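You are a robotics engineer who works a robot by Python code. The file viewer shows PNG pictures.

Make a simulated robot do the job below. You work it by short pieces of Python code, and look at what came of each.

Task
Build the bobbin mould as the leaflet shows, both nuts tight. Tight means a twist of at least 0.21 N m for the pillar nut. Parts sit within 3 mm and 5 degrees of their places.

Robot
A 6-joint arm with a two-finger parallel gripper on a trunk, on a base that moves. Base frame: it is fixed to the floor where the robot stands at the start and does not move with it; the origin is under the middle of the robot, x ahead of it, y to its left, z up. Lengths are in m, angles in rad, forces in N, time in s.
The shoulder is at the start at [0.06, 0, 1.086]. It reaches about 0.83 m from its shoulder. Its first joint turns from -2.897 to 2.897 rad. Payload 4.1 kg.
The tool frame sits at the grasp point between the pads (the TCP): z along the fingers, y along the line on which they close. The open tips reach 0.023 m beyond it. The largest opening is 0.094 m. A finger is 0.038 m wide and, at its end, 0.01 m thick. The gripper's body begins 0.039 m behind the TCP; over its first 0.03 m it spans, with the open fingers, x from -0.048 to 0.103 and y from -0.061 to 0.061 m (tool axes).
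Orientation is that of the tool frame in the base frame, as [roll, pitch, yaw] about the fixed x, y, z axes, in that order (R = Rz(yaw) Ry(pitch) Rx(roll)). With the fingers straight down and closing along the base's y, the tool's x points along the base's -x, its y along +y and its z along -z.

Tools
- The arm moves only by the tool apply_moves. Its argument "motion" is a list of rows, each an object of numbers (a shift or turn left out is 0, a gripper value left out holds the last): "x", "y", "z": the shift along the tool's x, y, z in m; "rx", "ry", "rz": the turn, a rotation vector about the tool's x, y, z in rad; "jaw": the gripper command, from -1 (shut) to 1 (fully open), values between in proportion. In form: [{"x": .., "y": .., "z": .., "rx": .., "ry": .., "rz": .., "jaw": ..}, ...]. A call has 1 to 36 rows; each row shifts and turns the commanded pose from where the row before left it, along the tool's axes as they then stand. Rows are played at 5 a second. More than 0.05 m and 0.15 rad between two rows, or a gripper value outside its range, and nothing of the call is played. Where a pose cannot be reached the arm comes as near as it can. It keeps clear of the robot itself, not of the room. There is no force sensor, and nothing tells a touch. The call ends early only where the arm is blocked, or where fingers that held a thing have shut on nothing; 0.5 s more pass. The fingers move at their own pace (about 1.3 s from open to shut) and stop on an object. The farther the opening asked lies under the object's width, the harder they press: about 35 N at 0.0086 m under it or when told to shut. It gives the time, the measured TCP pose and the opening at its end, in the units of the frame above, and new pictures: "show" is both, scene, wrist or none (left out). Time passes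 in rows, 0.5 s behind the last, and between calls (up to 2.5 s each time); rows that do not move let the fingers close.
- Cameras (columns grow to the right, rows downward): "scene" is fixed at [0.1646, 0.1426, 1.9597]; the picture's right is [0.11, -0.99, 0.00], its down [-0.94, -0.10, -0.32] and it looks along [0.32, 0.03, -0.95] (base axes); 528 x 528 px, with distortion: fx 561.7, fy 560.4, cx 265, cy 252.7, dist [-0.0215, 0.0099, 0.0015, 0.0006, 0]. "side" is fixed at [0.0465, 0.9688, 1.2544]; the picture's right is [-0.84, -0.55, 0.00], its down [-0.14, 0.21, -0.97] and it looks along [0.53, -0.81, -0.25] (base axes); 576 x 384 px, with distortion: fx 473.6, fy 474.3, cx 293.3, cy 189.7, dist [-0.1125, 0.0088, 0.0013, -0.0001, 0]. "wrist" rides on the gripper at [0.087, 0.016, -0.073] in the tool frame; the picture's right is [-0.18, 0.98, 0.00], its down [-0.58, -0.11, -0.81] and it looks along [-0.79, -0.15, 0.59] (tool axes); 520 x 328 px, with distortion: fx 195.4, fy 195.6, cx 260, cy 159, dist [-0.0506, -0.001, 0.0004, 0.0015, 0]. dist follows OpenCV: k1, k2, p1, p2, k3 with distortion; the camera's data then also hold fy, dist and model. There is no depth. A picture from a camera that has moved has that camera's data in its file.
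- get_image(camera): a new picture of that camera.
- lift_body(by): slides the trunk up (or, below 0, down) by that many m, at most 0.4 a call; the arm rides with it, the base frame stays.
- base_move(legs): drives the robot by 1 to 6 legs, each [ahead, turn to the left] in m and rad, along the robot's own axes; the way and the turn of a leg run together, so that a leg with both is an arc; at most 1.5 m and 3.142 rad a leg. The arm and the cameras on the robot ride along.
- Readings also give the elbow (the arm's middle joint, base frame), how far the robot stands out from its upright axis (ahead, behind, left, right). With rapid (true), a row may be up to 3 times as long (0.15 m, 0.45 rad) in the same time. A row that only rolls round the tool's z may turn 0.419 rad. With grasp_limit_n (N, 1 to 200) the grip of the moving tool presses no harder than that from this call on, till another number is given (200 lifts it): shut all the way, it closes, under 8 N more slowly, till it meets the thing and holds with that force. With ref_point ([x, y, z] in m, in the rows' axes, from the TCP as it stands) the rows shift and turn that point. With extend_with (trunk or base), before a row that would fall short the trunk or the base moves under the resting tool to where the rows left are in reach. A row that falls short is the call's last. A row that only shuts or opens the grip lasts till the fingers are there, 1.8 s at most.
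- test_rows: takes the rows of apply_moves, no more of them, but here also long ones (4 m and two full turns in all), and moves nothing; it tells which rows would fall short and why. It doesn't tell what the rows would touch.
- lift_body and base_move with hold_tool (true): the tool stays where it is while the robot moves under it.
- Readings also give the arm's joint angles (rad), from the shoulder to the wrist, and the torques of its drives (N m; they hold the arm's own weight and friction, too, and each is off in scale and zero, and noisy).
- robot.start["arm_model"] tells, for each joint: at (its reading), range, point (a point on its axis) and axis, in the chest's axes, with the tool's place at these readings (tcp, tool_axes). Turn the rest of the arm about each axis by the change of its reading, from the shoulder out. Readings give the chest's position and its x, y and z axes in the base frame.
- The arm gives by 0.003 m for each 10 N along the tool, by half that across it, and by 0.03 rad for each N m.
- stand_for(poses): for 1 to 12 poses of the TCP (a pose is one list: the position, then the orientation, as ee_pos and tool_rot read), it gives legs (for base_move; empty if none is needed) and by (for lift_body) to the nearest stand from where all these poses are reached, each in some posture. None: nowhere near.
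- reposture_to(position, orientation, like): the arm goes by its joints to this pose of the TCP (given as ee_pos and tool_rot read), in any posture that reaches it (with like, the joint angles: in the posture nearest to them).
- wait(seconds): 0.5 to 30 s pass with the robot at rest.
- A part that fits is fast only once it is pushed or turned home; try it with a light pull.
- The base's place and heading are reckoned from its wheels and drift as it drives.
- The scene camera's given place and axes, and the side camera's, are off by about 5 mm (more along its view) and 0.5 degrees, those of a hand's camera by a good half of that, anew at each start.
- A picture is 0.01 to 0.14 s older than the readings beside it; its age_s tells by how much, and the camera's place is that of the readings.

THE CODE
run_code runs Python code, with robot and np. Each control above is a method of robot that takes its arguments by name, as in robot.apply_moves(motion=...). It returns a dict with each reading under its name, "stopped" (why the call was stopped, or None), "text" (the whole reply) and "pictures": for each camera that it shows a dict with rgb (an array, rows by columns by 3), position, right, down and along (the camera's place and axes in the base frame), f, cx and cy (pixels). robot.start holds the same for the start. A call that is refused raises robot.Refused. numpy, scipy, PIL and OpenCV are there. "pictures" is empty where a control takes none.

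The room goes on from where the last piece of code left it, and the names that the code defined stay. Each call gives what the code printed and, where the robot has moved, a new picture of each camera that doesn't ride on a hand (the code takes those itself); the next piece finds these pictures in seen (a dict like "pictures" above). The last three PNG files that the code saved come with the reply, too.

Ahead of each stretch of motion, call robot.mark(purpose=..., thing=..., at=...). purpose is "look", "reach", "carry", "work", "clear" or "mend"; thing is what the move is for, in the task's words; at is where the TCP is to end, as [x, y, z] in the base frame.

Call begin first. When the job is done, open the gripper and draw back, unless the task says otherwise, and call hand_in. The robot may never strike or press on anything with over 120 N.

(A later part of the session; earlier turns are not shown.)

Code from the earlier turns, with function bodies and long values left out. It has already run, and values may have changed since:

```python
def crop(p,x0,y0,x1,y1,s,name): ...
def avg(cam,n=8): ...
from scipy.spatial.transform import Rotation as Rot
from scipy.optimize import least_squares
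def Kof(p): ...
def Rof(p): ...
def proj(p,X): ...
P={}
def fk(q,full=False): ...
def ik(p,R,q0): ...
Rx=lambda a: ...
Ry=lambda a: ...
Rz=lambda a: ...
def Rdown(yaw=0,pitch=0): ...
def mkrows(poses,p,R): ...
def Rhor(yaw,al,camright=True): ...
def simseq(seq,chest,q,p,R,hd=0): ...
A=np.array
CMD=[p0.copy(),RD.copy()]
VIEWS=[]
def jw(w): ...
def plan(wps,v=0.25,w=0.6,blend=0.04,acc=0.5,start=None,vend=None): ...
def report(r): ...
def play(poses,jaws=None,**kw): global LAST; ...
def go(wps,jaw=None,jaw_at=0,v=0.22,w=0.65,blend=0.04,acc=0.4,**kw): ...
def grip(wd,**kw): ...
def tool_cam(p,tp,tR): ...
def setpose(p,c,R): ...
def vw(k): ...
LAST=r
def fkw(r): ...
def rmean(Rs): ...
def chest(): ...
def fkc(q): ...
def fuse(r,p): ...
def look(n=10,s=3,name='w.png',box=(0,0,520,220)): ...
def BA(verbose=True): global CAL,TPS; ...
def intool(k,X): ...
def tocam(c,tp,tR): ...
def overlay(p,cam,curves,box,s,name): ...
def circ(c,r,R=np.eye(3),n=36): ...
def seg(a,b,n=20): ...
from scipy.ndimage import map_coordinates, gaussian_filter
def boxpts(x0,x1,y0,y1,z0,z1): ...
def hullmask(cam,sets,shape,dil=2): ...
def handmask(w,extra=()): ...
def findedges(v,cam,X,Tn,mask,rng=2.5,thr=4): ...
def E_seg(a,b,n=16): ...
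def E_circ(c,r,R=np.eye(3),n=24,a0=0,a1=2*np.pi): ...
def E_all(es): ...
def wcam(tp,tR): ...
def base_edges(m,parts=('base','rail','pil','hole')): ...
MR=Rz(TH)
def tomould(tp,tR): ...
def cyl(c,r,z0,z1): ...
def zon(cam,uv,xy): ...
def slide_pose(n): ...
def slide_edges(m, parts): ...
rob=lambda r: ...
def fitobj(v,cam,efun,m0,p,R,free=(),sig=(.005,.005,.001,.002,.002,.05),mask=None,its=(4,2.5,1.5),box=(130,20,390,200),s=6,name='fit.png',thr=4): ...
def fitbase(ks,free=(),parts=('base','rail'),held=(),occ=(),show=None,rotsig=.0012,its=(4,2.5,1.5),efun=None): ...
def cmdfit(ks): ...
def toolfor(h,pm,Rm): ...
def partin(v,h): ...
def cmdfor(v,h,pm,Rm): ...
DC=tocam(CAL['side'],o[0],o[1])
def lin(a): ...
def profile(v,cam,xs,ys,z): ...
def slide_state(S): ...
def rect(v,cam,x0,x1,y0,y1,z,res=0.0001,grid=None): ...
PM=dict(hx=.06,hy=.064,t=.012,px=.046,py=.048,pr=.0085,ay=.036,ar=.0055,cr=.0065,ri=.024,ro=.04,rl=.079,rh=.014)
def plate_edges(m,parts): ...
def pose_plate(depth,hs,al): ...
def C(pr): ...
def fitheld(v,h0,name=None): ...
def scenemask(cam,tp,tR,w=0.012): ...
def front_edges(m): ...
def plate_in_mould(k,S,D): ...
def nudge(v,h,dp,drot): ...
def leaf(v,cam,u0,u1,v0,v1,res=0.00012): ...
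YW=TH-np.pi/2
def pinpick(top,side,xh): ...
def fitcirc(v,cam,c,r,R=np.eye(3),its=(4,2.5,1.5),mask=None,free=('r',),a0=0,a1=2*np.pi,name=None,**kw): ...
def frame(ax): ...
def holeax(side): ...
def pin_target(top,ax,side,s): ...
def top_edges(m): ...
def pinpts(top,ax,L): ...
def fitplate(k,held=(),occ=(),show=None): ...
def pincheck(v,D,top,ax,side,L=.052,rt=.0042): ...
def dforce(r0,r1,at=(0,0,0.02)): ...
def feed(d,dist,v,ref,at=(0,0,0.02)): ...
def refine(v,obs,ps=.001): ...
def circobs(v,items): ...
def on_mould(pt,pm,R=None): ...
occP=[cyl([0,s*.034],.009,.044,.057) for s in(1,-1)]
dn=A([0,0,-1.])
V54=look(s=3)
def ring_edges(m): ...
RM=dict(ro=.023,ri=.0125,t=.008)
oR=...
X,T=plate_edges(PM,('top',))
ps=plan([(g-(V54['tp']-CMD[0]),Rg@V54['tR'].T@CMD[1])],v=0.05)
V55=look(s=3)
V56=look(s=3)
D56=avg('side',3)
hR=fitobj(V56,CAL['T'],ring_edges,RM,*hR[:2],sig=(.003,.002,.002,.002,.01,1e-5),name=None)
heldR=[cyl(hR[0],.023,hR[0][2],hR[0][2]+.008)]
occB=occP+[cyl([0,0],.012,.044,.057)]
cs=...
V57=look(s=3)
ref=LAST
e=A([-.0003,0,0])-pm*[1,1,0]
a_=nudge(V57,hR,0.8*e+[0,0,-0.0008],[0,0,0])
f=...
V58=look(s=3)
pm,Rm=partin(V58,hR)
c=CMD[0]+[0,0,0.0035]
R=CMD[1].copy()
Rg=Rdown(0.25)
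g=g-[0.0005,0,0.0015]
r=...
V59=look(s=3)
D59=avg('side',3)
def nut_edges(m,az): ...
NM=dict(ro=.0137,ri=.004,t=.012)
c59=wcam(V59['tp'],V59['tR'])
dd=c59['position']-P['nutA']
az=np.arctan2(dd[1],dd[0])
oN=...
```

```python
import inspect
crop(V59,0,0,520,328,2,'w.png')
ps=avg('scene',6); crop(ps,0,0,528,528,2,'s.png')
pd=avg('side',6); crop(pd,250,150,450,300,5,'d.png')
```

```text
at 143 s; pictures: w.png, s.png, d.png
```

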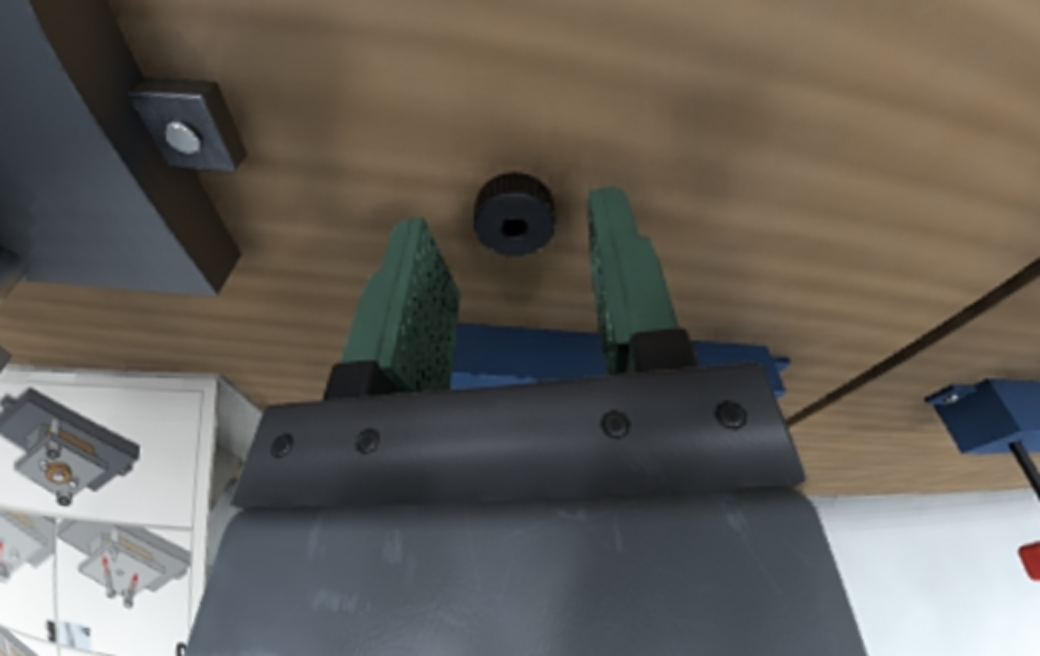

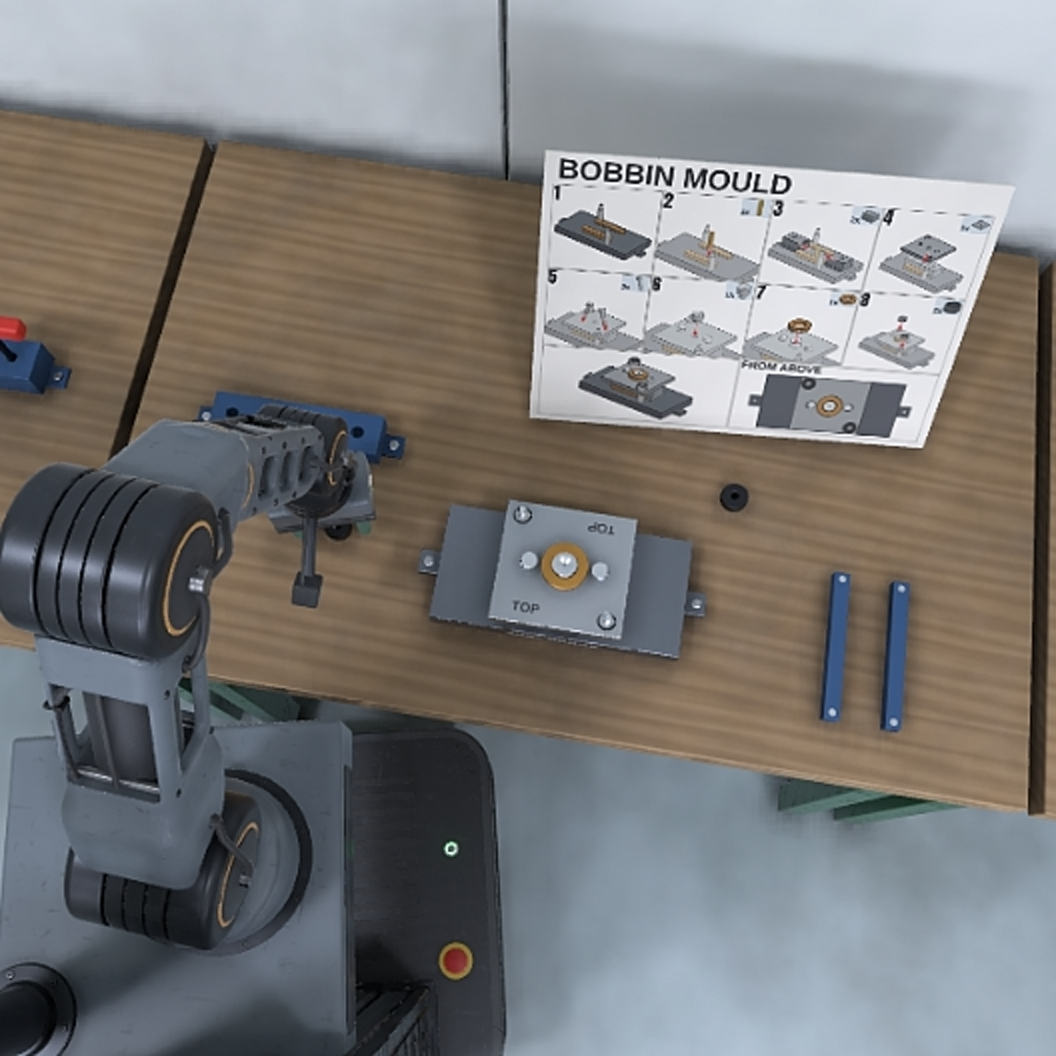

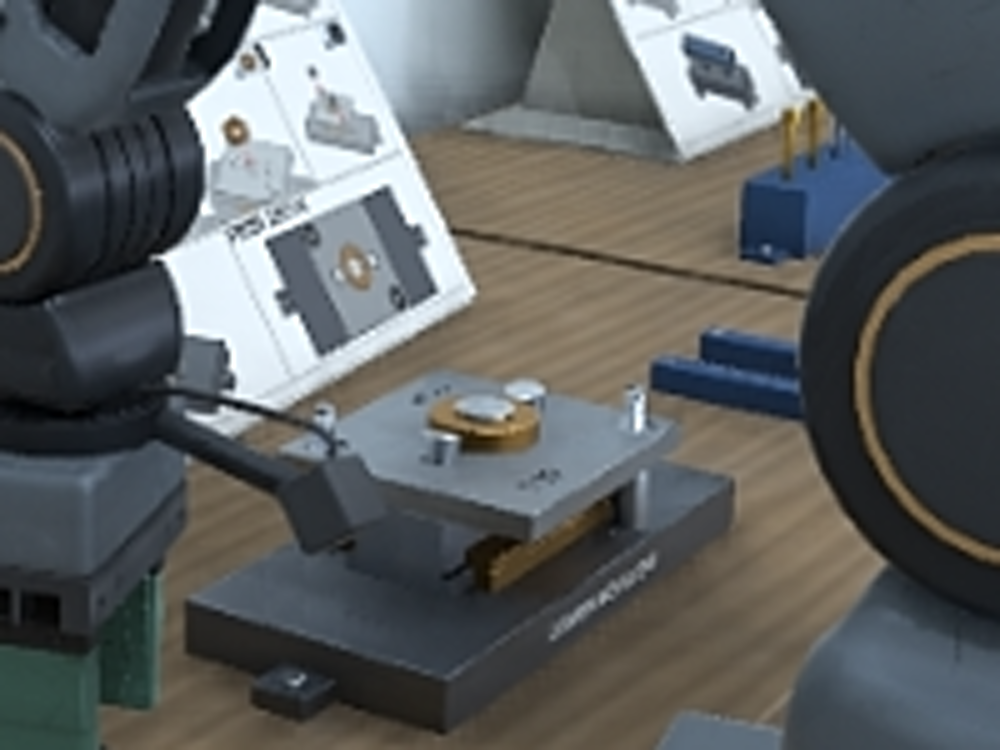

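```python
g=A([0.4988,0.3589,0.8768]); Rg=Rdown(0.25)
robot.mark(purpose='reach',thing='first nut',at=g.tolist())
c=g-(V59['tp']-CMD[0]); Rc=Rg@V59['tR'].T@CMD[1]
print(Rot.from_matrix(Rc@CMD[1].T).as_rotvec())
r0=LAST
ps_=plan([(c,Rc,0.05)])
r=play(ps_+[ps_[-1]],[jw(0.040)]*len(ps_)+[-1])
print(dforce(r0,r))
V60=look()
```

```text
[ 0.0061 -0.0018  0.0005]
t 145.3 pos [0.4996 0.3602 0.8783] meas-cmd mm [1.7 2.4 2.7] rot mrad [-1.4  6.1 -1.9] open 0.0265 stopped None
  q [0.286, 0.468, 0.0, 2.262, 0.007, 0.415, -0.384] tq [0.64, -11.23, 0.18, -3.26, 0.08, 0.02, -0.04] chest [0.102, 0.3932, 1.0869]
[ 0.2698  0.0152 -1.0346]
view 60 fused-cmd [1.6 1.6 2.2] [-2.5  5.7 -2. ] src [[1.7, 2.4, 2.7], [1.5, 0.9, 1.9], [1.5, 1.5, 2.0]]
at 145 s; pictures: scene, side, w.png
```

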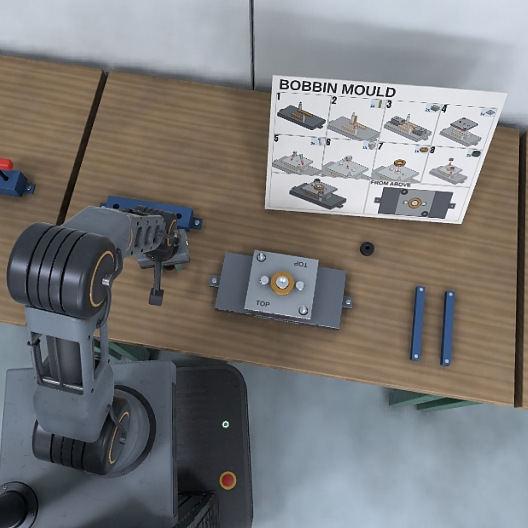

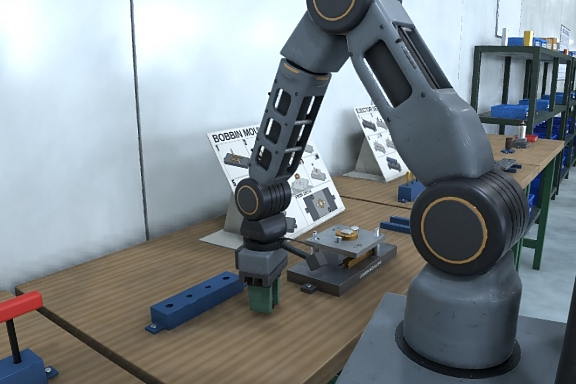

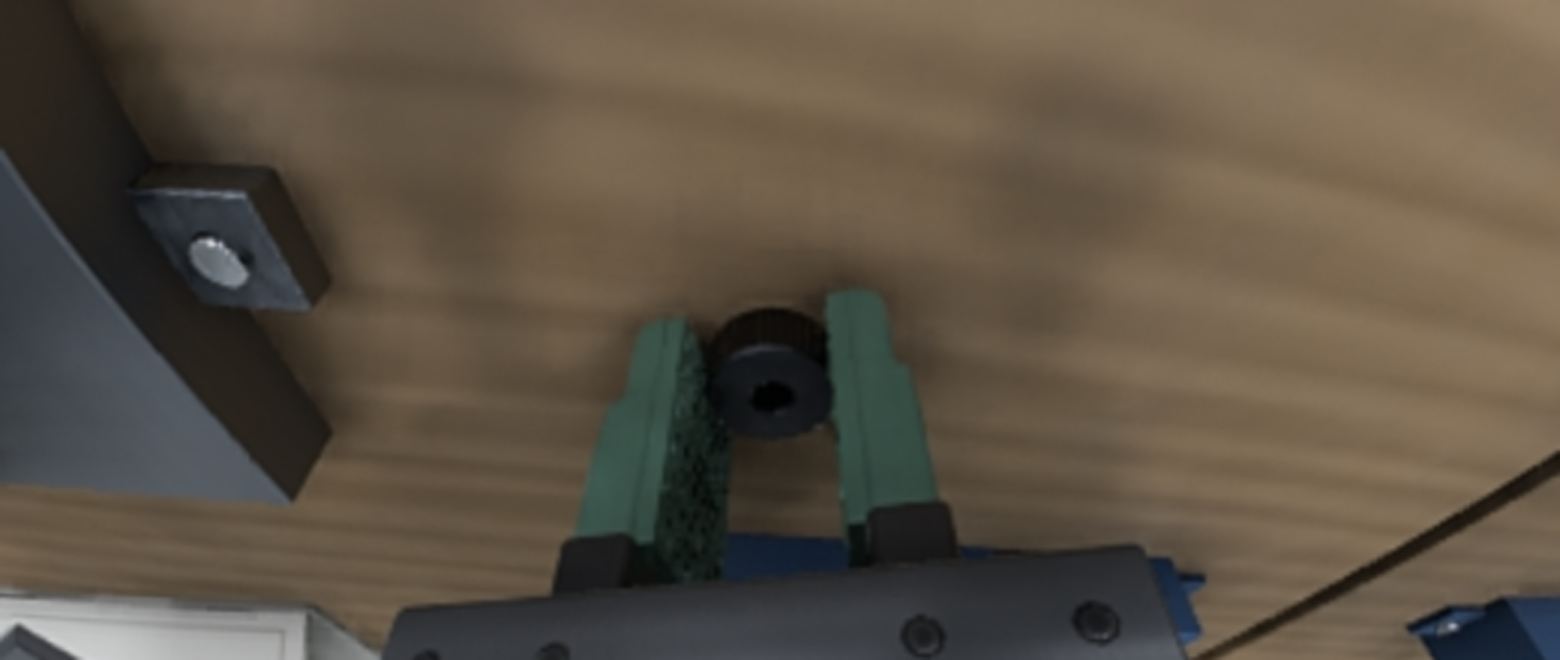

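```python
print(NM); 
camT=CAL['T']
Rn=V60['tR'].T   # world up in tool
pn=V60['tR'].T@(A([0.4988,0.3589,0.8608])-V60['tp']); print(pn)
azc=np.arctan2(*( (V60['tR']@camT['position'])[[1,0]] ))
hA=fitobj(V60,camT,lambda m:nut_edges(m,azc),oN[2],pn,Rn,free=(),sig=(.003,.003,.002,.01,.01,.001),box=(215,85,305,160),s=12)
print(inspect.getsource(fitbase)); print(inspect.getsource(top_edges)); print(type(occB),len(occB))
```

```text
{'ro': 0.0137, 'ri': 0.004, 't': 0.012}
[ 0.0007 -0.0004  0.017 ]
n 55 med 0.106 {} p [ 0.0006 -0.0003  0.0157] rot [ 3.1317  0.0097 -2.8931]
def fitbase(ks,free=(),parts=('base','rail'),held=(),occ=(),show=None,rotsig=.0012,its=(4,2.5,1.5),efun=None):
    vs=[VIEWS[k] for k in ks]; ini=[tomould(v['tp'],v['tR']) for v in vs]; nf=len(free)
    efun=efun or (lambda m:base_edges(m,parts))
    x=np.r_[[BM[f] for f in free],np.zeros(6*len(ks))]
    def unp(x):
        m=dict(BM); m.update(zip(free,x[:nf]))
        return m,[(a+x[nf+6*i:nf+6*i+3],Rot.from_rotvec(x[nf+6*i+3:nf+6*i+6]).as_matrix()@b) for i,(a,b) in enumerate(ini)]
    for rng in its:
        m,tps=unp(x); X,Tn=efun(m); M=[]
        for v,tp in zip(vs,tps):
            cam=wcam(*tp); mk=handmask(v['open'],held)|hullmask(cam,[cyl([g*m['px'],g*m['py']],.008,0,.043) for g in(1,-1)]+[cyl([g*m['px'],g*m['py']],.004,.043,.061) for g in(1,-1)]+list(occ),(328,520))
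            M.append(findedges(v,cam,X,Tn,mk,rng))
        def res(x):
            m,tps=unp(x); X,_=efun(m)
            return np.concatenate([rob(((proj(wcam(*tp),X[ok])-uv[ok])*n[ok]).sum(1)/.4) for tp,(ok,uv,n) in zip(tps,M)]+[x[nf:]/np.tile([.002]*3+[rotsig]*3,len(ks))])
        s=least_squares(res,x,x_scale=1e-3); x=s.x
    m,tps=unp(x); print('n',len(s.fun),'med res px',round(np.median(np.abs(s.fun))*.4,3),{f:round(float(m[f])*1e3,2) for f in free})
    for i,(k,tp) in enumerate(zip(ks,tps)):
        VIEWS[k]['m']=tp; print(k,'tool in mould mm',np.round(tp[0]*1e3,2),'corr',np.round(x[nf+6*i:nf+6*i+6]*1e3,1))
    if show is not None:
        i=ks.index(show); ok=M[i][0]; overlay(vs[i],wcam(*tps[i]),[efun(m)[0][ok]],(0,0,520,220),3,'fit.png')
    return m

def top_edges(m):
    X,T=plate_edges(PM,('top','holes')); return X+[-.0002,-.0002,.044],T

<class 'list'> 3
at 145 s; pictures: fit.png
```

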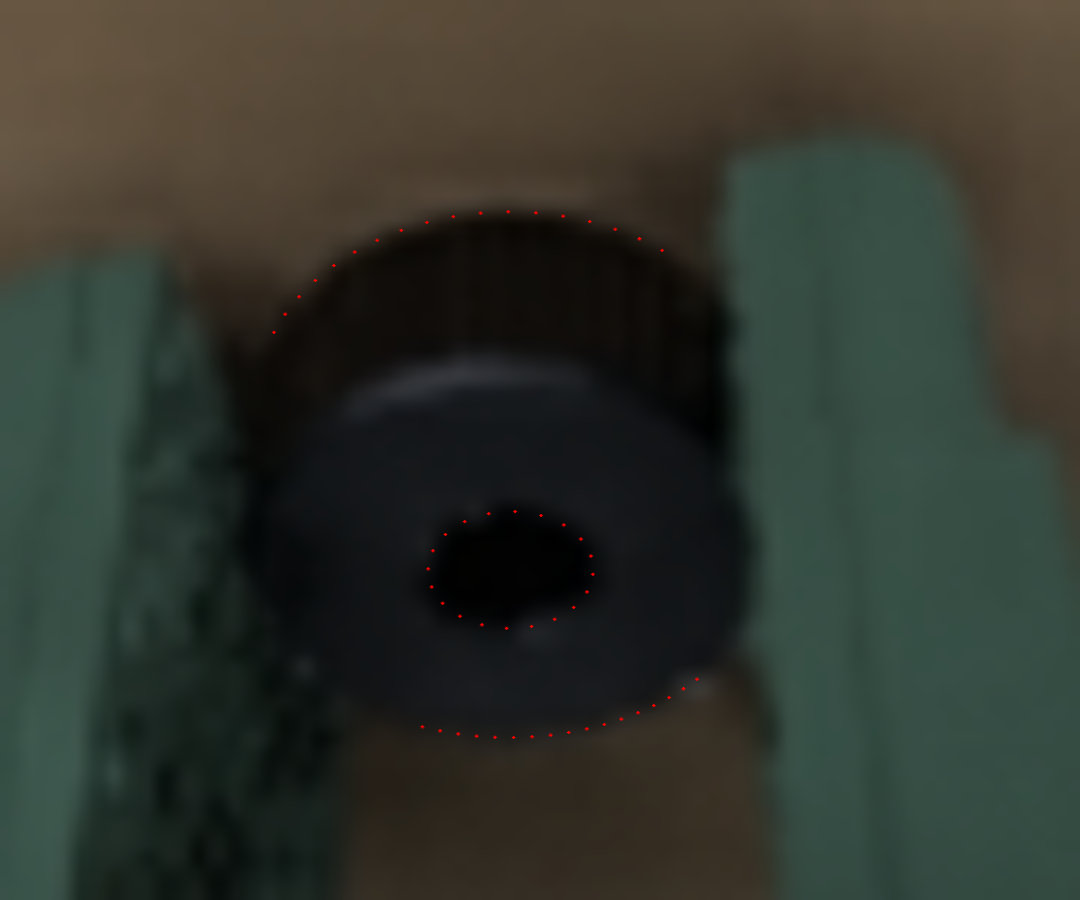

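```python
S1=A([.046,.048]); S2=-S1
Y1=2.24
g,Rg=on_mould([0,0,0],[*S1,0.096],Rdown(Y1)); print(g)
robot.mark(purpose='carry',thing='first nut',at=on_mould([0,0,0],[*S1,0.088])[0].tolist())
p0=CMD[0].copy()
r=go([(p0+[0,0,0.025],CMD[1],0.10),(A([0.501,0.325,0.965]),Rdown(0.8)),(g+[0,0.008,0.022],Rdown(2.1)),(g,Rg,0.05)],w=0.72,blend=0.05)
V61=look()
ringO=[cyl([0,0],.023,.044,.053)]
def nutheld(h): return [cyl([0,0],.0145,-.0125,.0005)@h[1].T+h[0]]
```

```text
[0.5104 0.1689 0.9678]
t 149.1 pos [0.5121 0.1686 0.9698] meas-cmd mm [ 1.7 -0.3  2. ] rot mrad [-2.7  5.  -4.4] open 0.0265 stopped None
  q [0.747, 0.407, 0.0, 1.951, -0.002, 0.785, -2.826] tq [0.79, -13.48, -0.01, -5.38, 0.11, -0.08, -0.01] chest [0.1023, 0.3931, 1.0869]
view 61 fused-cmd [ 0.7 -0.1  1.1] [-0.7  3.4 -2.5] src [[1.7, -0.3, 2.0], [0.0, 0.2, 0.2], [0.3, -0.2, 1.0]]
at 149 s; pictures: scene, side, w.png
```

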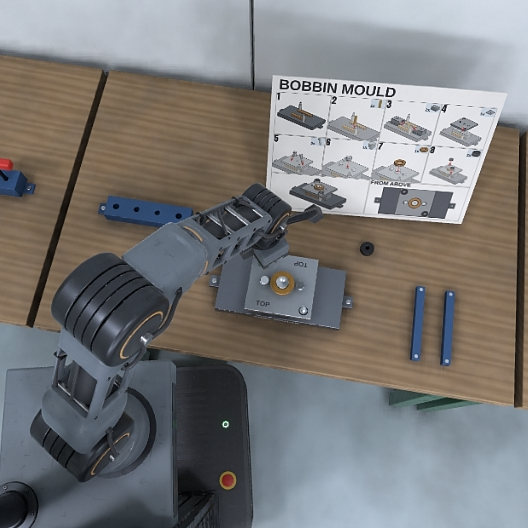

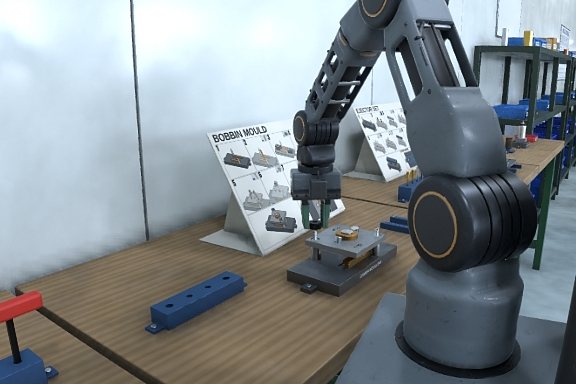

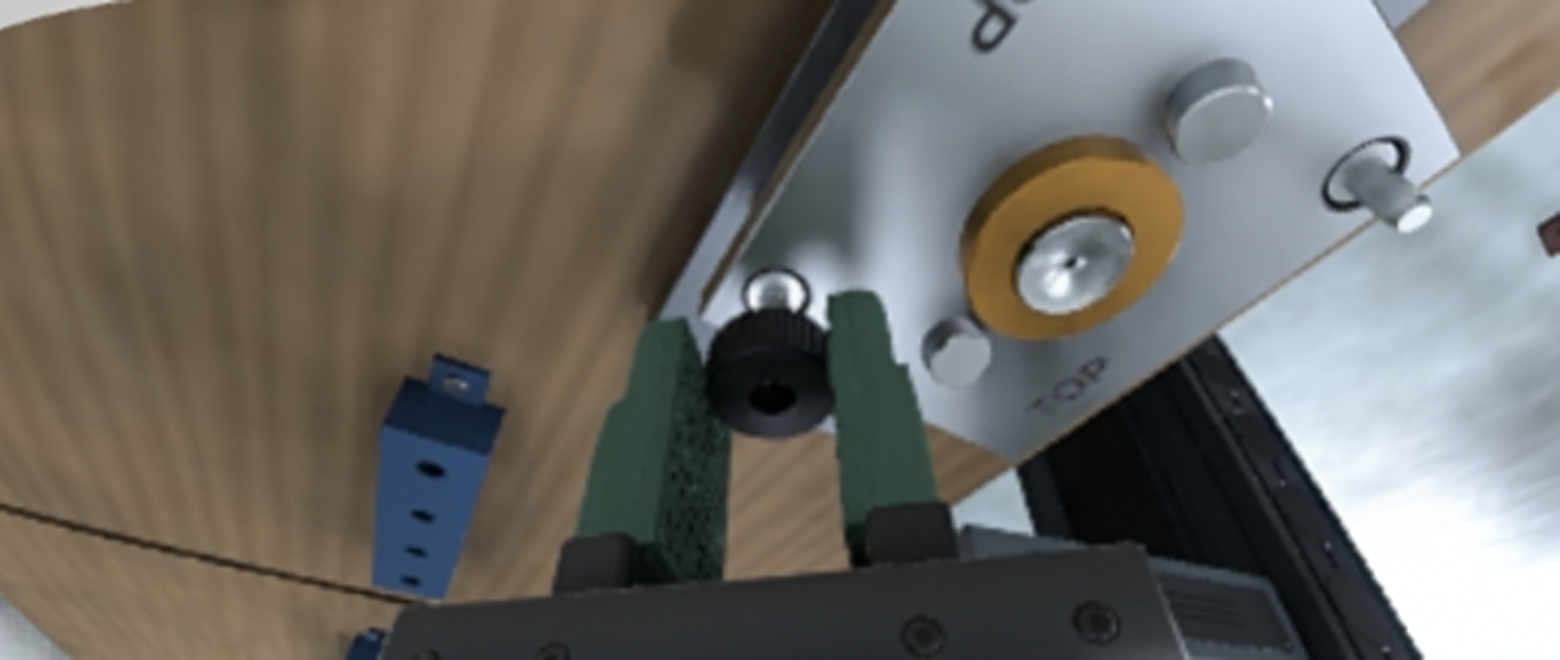

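```python
hA=fitobj(V61,camT,lambda m:nut_edges(m,azc),oN[2],hA[0],hA[1],free=(),sig=(.003,.003,.002,.01,.01,.001),box=(215,75,305,160),s=10,name='fit2.png')
fitplate(61,held=nutheld(hA),occ=occB+ringO,show=61)
pm,Rm=partin(V61,hA); print('nut top',pm*1e3,'axis',Rm[:,2],'bottom',(pm-Rm[:,2]*.012)*1e3,'tool z',V61['m'][1][:,2])
pd=avg('side',8); overlay(pd,DC,[circ([*S1,.062],.004,np.eye(3),20),circ(pm-Rm[:,2]*.012,.014,np.eye(3),40)],(295,205,345,255),18,'d.png')
```

```text
n 55 med 0.187 {} p [ 0.0009 -0.0001  0.0152] rot [ 3.1285  0.0024 -2.8932]
n 63 med res px 0.139 {}
61 tool in mould mm [46.38 46.07 94.2 ] corr [-0.3 -1.8 -2.9 -0.3 -0.2 -0.3]
nut top [46.9806 45.4399 78.9828] axis [-0.0073 -0.007   0.9999] bottom [47.0685 45.5233 66.9834] tool z [-0.0031 -0.0012 -1.    ]
at 149 s; pictures: fit2.png, fit.png, d.png
```

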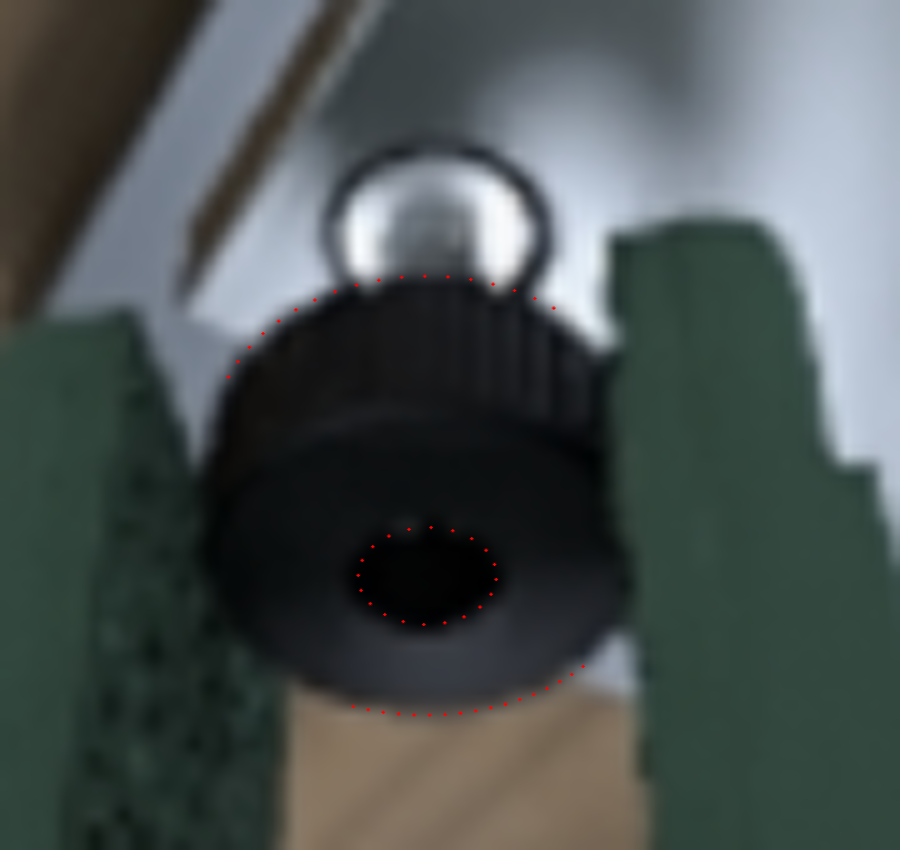

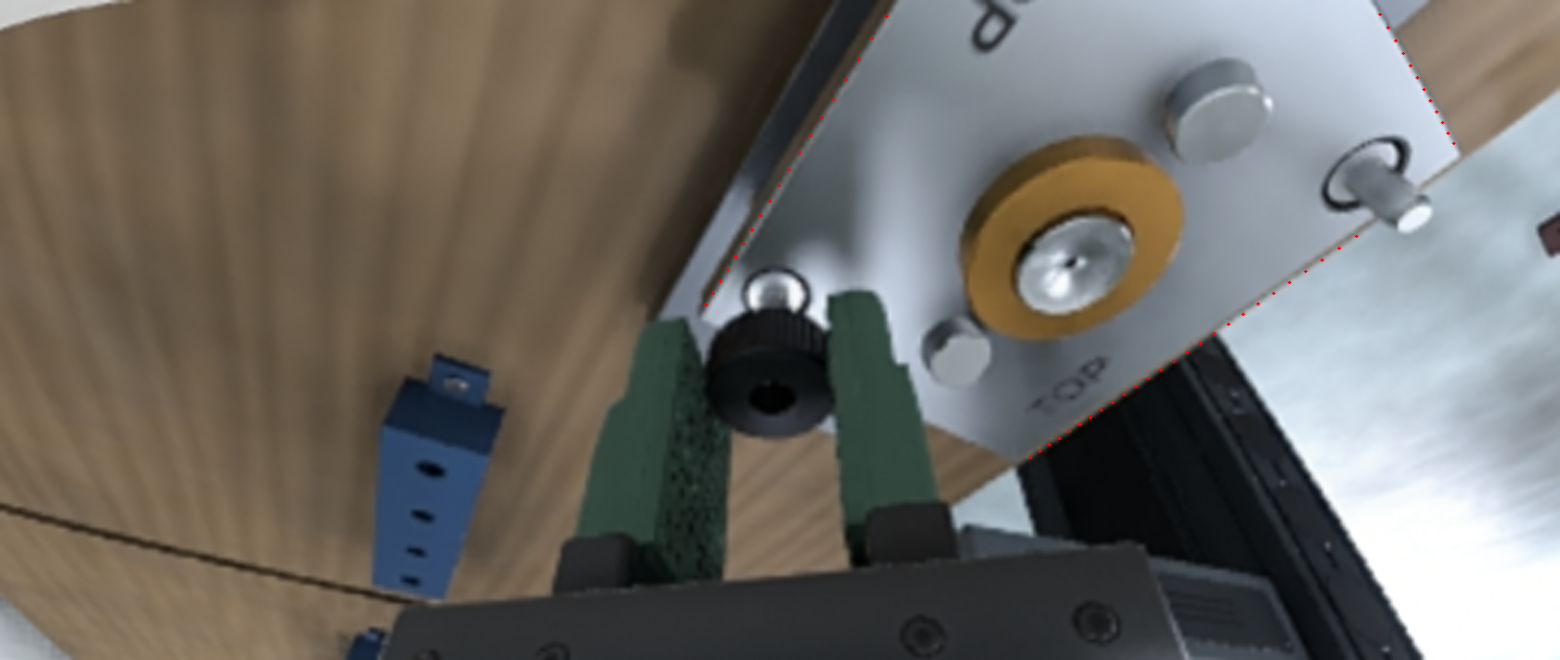

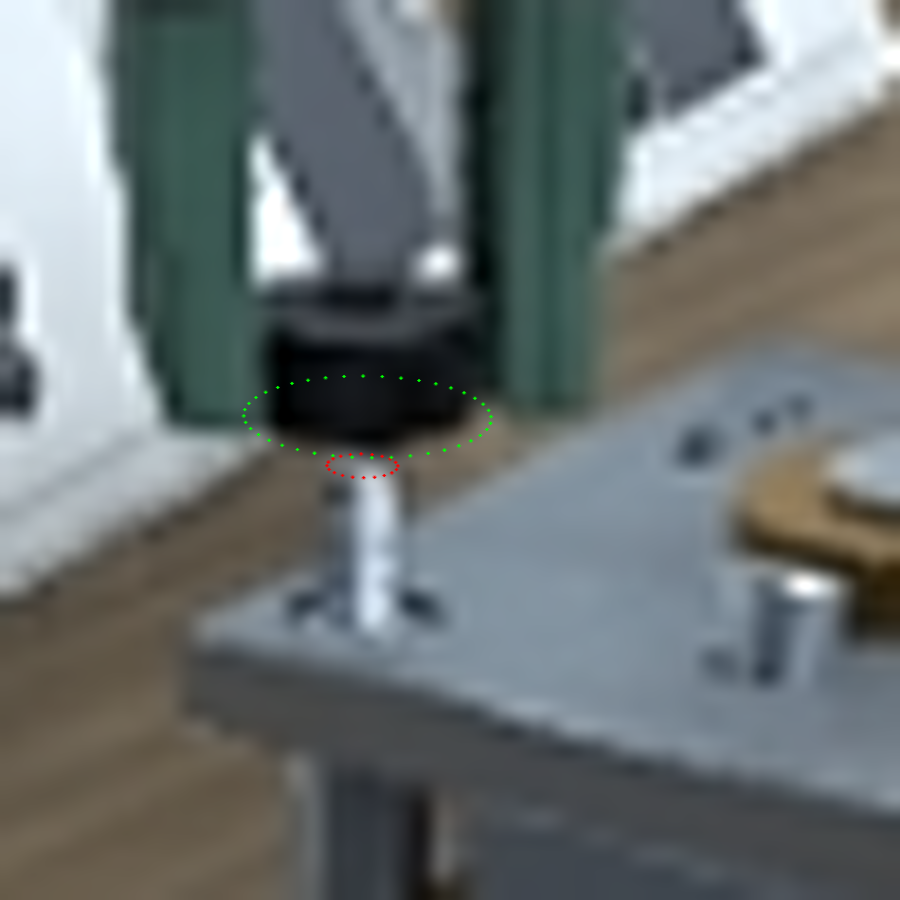

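```python
print(PM)
X,T=top_edges(None)
cam=wcam(*V61['m']); cam0=wcam(*tomould(V61['tp'],V61['tR']))
overlay(V61,cam,[X],(215,30,315,160),9,'a.png')
overlay(V61,cam,[X],(400,0,500,130),9,'b.png')
overlay(V61,cam0,[X],(215,30,315,160),9,'c.png')
```

```text
{'hx': 0.06, 'hy': 0.0638, 't': np.float64(0.011030732157357332), 'px': 0.046, 'py': 0.048, 'pr': 0.008, 'ay': 0.036, 'ar': 0.0052, 'cr': 0.006, 'ri': np.float64(0.022467948106525658), 'ro': np.float64(0.03801391442881396), 'rl': np.float64(0.07497816332398552), 'rh': np.float64(0.015586490270213844)}
at 149 s; pictures: a.png, b.png, c.png
```

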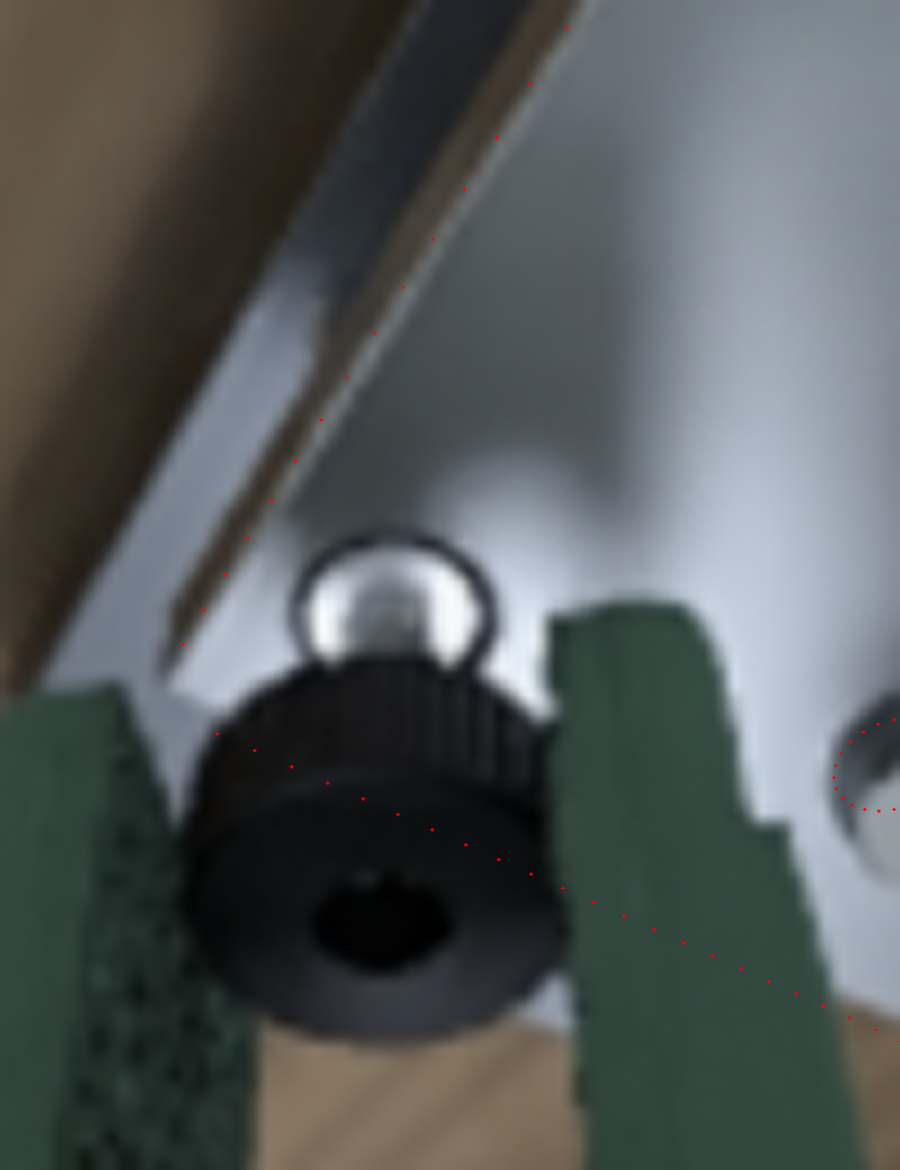

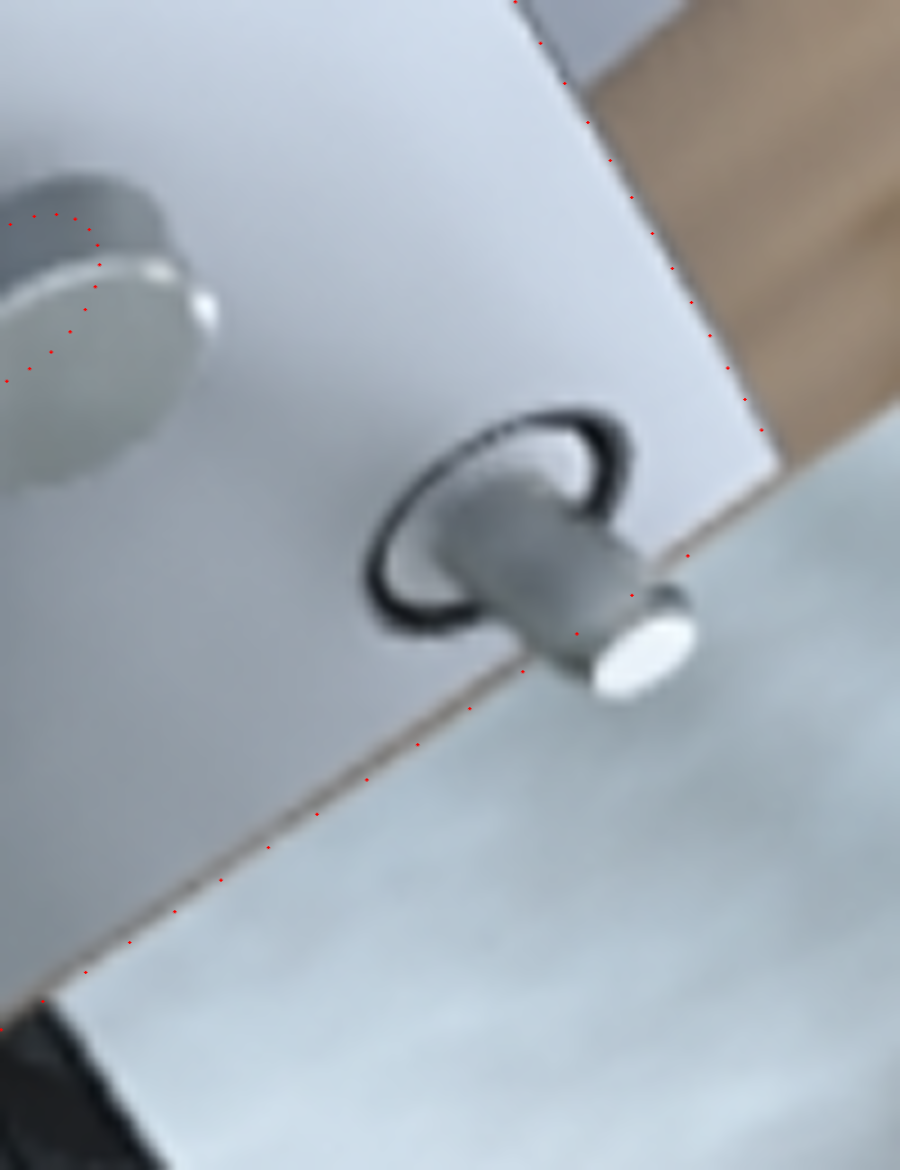

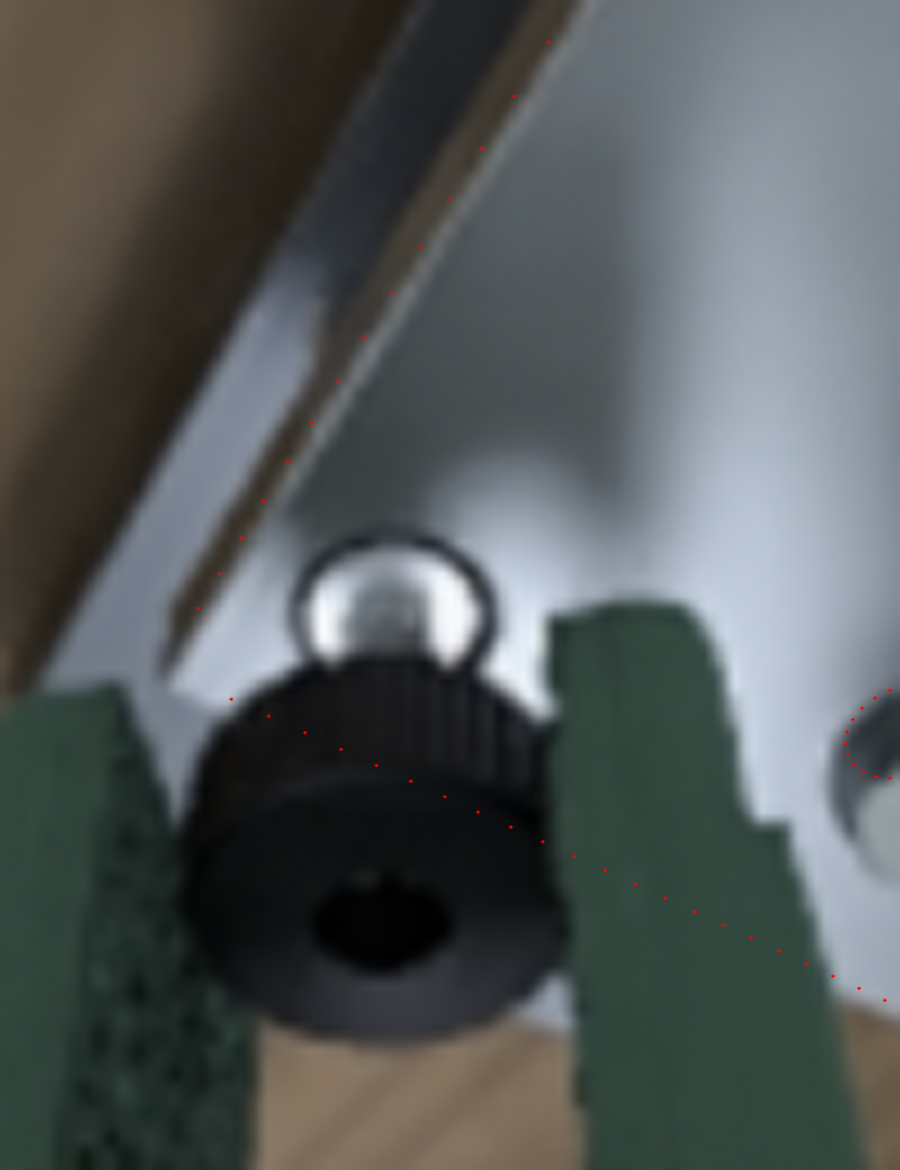

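```python
def findridge(v,cam,X,Tn,mask,rng=2.5):
    if 'g' not in v: v['g']=[gaussian_filter(v['rgb'][...,c].astype(float),0.6) for c in range(3)]
    G=sum(v['g'])/3
    uv=proj(cam,X); t=proj(cam,X+1e-4*Tn)-uv; t/=np.linalg.norm(t,axis=1)[:,None]+1e-12; n=np.c_[-t[:,1],t[:,0]]
    Y=(X-cam['position'])@Rof(cam); ok=(Y[:,2]>0.01)&(np.hypot(Y[:,0],Y[:,1])<1.9*Y[:,2])
    H,W_=G.shape; ok&=(uv[:,0]>3)&(uv[:,0]<W_-4)&(uv[:,1]>3)&(uv[:,1]<H-4)
    ii=np.clip(np.round(np.nan_to_num(uv)),0,[W_-1,H-1]).astype(int); ok&=mask[ii[:,1],ii[:,0]]==0
    s=np.arange(-rng,rng+.01,.1); q=uv[:,None]+s[None,:,None]*n[:,None]
    pr=map_coordinates(G,[q[...,1],q[...,0]],order=3,mode='nearest'); k=pr.argmin(1); ok&=(k>0)&(k<len(s)-1)
    return ok,uv+s[k][:,None]*n,n
def fit2(k,held=(),edges=('+x','-x','+y','-y'),rings=(1,-1),ini=None,box=(0,0,520,220),s=3,name='fit.png',occ=()):
    v=VIEWS[k]; a,b=tomould(v['tp'],v['tR']); x=np.zeros(6)
    if ini is not None: x[:3]=ini
    hx,hy=PM['hx'],PM['hy']; o=A([-.0002,-.0002,.044])
    D={'+x':E_seg([hx,-hy,0],[hx,hy,0],40),'-x':E_seg([-hx,-hy,0],[-hx,hy,0],40),'+y':E_seg([-hx,hy,0],[hx,hy,0],40),'-y':E_seg([-hx,-hy,0],[hx,-hy,0],40)}
    X,T=E_all([D[e] for e in edges]); X=X+o
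    if rings: X2,T2=E_all([E_circ([g*.046,g*.048,.0437],.0076,n=32) for g in rings])
    else: X2,T2=E_circ([1,1,5.],.001,n=2)
    tp=lambda x:(a+x[:3],Rot.from_rotvec(x[3:]).as_matrix()@b)
    for rng in(3,2,1.5):
        cam=wcam(*tp(x)); hm=handmask(v['open'],held)
        st=[cyl([g*.046,g*.048],.004,.044,.062) for g in(1,-1)]
        M=findedges(v,cam,X,T,hm|hullmask(cam,st+ringO+[cyl([0,g*.038],.008,.044,.056) for g in(1,-1)]+list(occ),(328,520)),rng)
        M2=findridge(v,cam,X2,T2,hm|hullmask(cam,st+list(occ),(328,520),1),rng)
        def res(x):
            c=wcam(*tp(x))
            return np.r_[rob(((proj(c,X[M[0]])-M[1][M[0]])*M[2][M[0]]).sum(1)/.5),rob(((proj(c,X2)-M2[1])*M2[2])[M2[0]].sum(1)/.3),x/A([.002]*3+[.0015]*3)]
        so=least_squares(res,x,x_scale=1e-3); x=so.x
    v['m']=tp(x); print(k,'n',M[0].sum(),M2[0].sum(),'med',round(np.median(np.abs(so.fun))*.45,3),'tool in mould',np.round(v['m'][0]*1e3,2),'corr',np.round(x*1e3,1),'tool z',v['m'][1][:,2])
    if name: overlay(v,wcam(*v['m']),[X[M[0]],X2[M2[0]]] if M2[0].any() else [X[M[0]]],box,s,name)
fit2(61,nutheld(hA),edges=('+x','+y','-y'),ini=[0,-.001,-.001],box=(200,0,500,170),s=5)
pm,Rm=partin(V61,hA); print('nut top',pm*1e3,'axis',Rm[:,2],'bottom',(pm-Rm[:,2]*.012)*1e3)
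overlay(pd,DC,[circ([*S1,.062],.004,np.eye(3),20),circ(pm-Rm[:,2]*.012,.0137,np.eye(3),40),circ(pm,.0137,np.eye(3),40),circ([*S1,.044],.0076,np.eye(3),20)],(295,205,345,255),18,'d.png')
```

```text
61 n 49 42 med 0.164 tool in mould [46.77 47.27 96.42] corr [ 0.1 -0.6 -0.6  0.5 -1.3  2.4] tool z [-0.002  -0.0004 -1.    ]
nut top [47.3882 46.6565 81.197 ] axis [-0.0084 -0.0078  0.9999] bottom [47.4894 46.7497 69.1978]
at 149 s; pictures: fit.png, d.png
```

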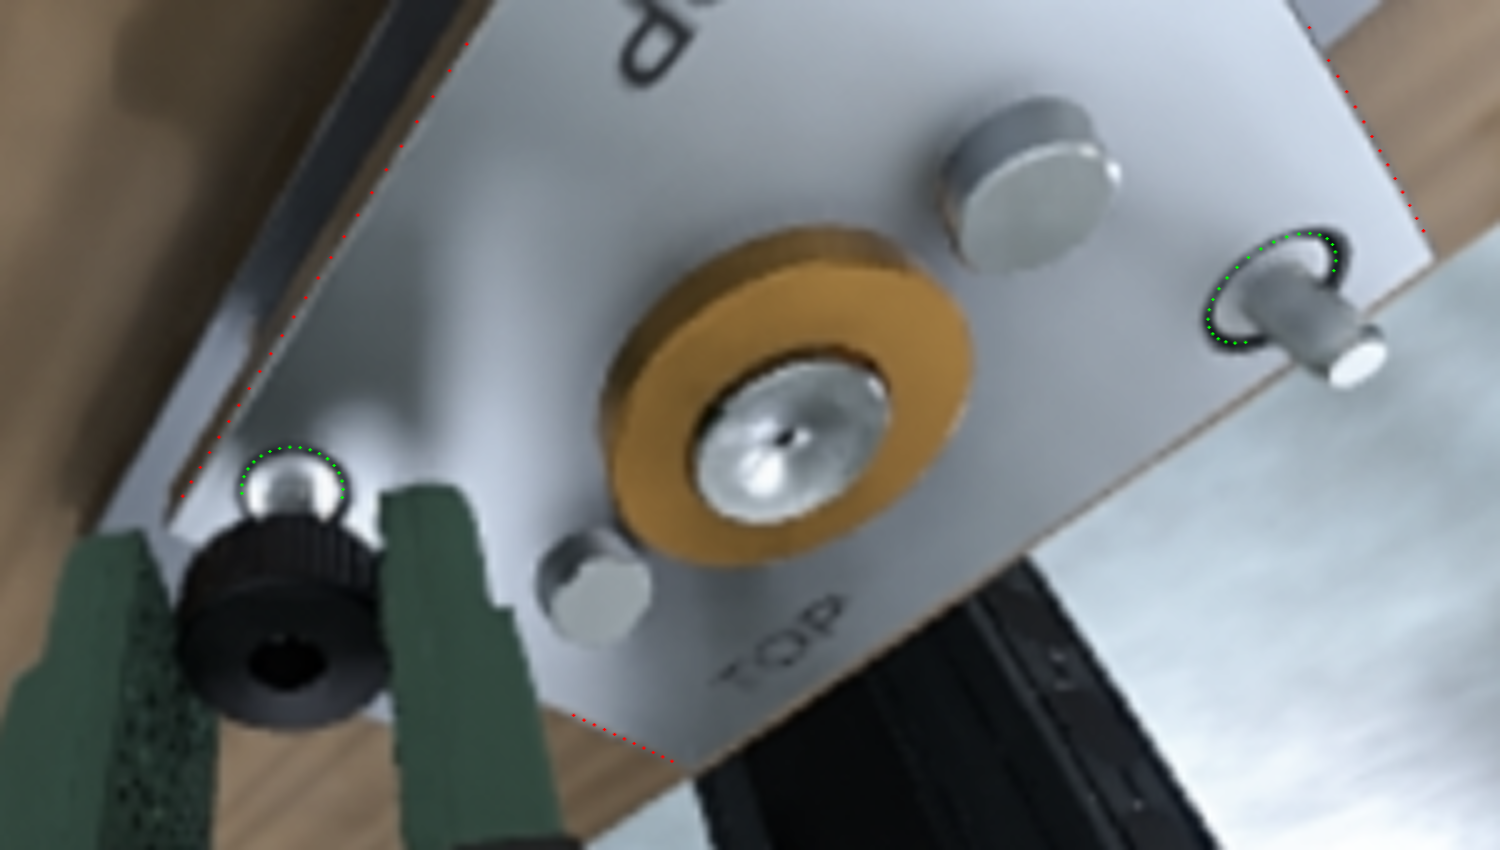

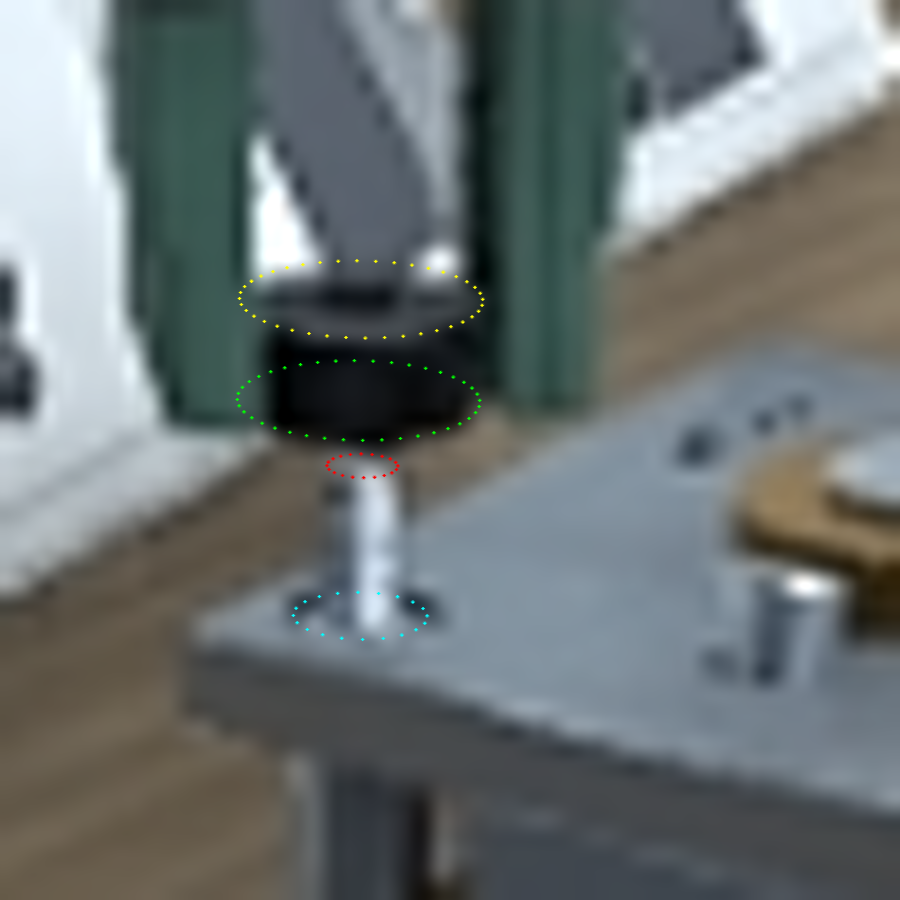

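```python
hA=(A([.0003,-.0002,.0158]),hA[1],hA[2])
pm,Rm=partin(V61,hA); d=np.r_[S1-pm[:2],0]; print(d)
ref=LAST
c1,R1=nudge(V61,hA,d+[0,0,-.003],[0,0,0])
r=go([(c1,R1,0.02),(c1+[0,0,-.0055],R1,0.012)],blend=0.002)
print(dforce(ref,r))
V62=look(name=None) if False else look()
fit2(62,nutheld(hA),edges=('+x','+y','-y'),ini=[0,-.0006,-.0006],box=(200,0,500,170),s=5)
pm,Rm=partin(V62,hA); print('nut top',pm*1e3)
```

```text
[-0.0011  0.0008  0.    ]
t 150.2 pos [0.5074 0.1714 0.9608] meas-cmd mm [-2.   1.6  1.5] rot mrad [-1.4  3.4 -5.4] open 0.0265 stopped None
  q [0.745, 0.419, 0.0, 1.963, -0.002, 0.763, -2.82] tq [0.69, -12.42, 0.07, -5.15, 0.1, -0.13, -0.04] chest [0.102, 0.3932, 1.0869]
[ 0.4184 -0.1495 -2.1514]
view 62 fused-cmd [-0.3  1.2  1.2] [-0.3  2.9 -5.6] src [[-2.0, 1.6, 1.5], [1.2, 1.2, 0.6], [-0.1, 0.8, 1.3]]
62 n 50 35 med 0.19 tool in mould [45.73 48.5  88.17] corr [ 1.2 -1.5 -0.5  0.9 -1.4  2.3] tool z [-0.0014  0.0004 -1.    ]
nut top [46.0524 48.4192 72.3743]
at 150 s; pictures: scene, side, w.png, fit.png
```

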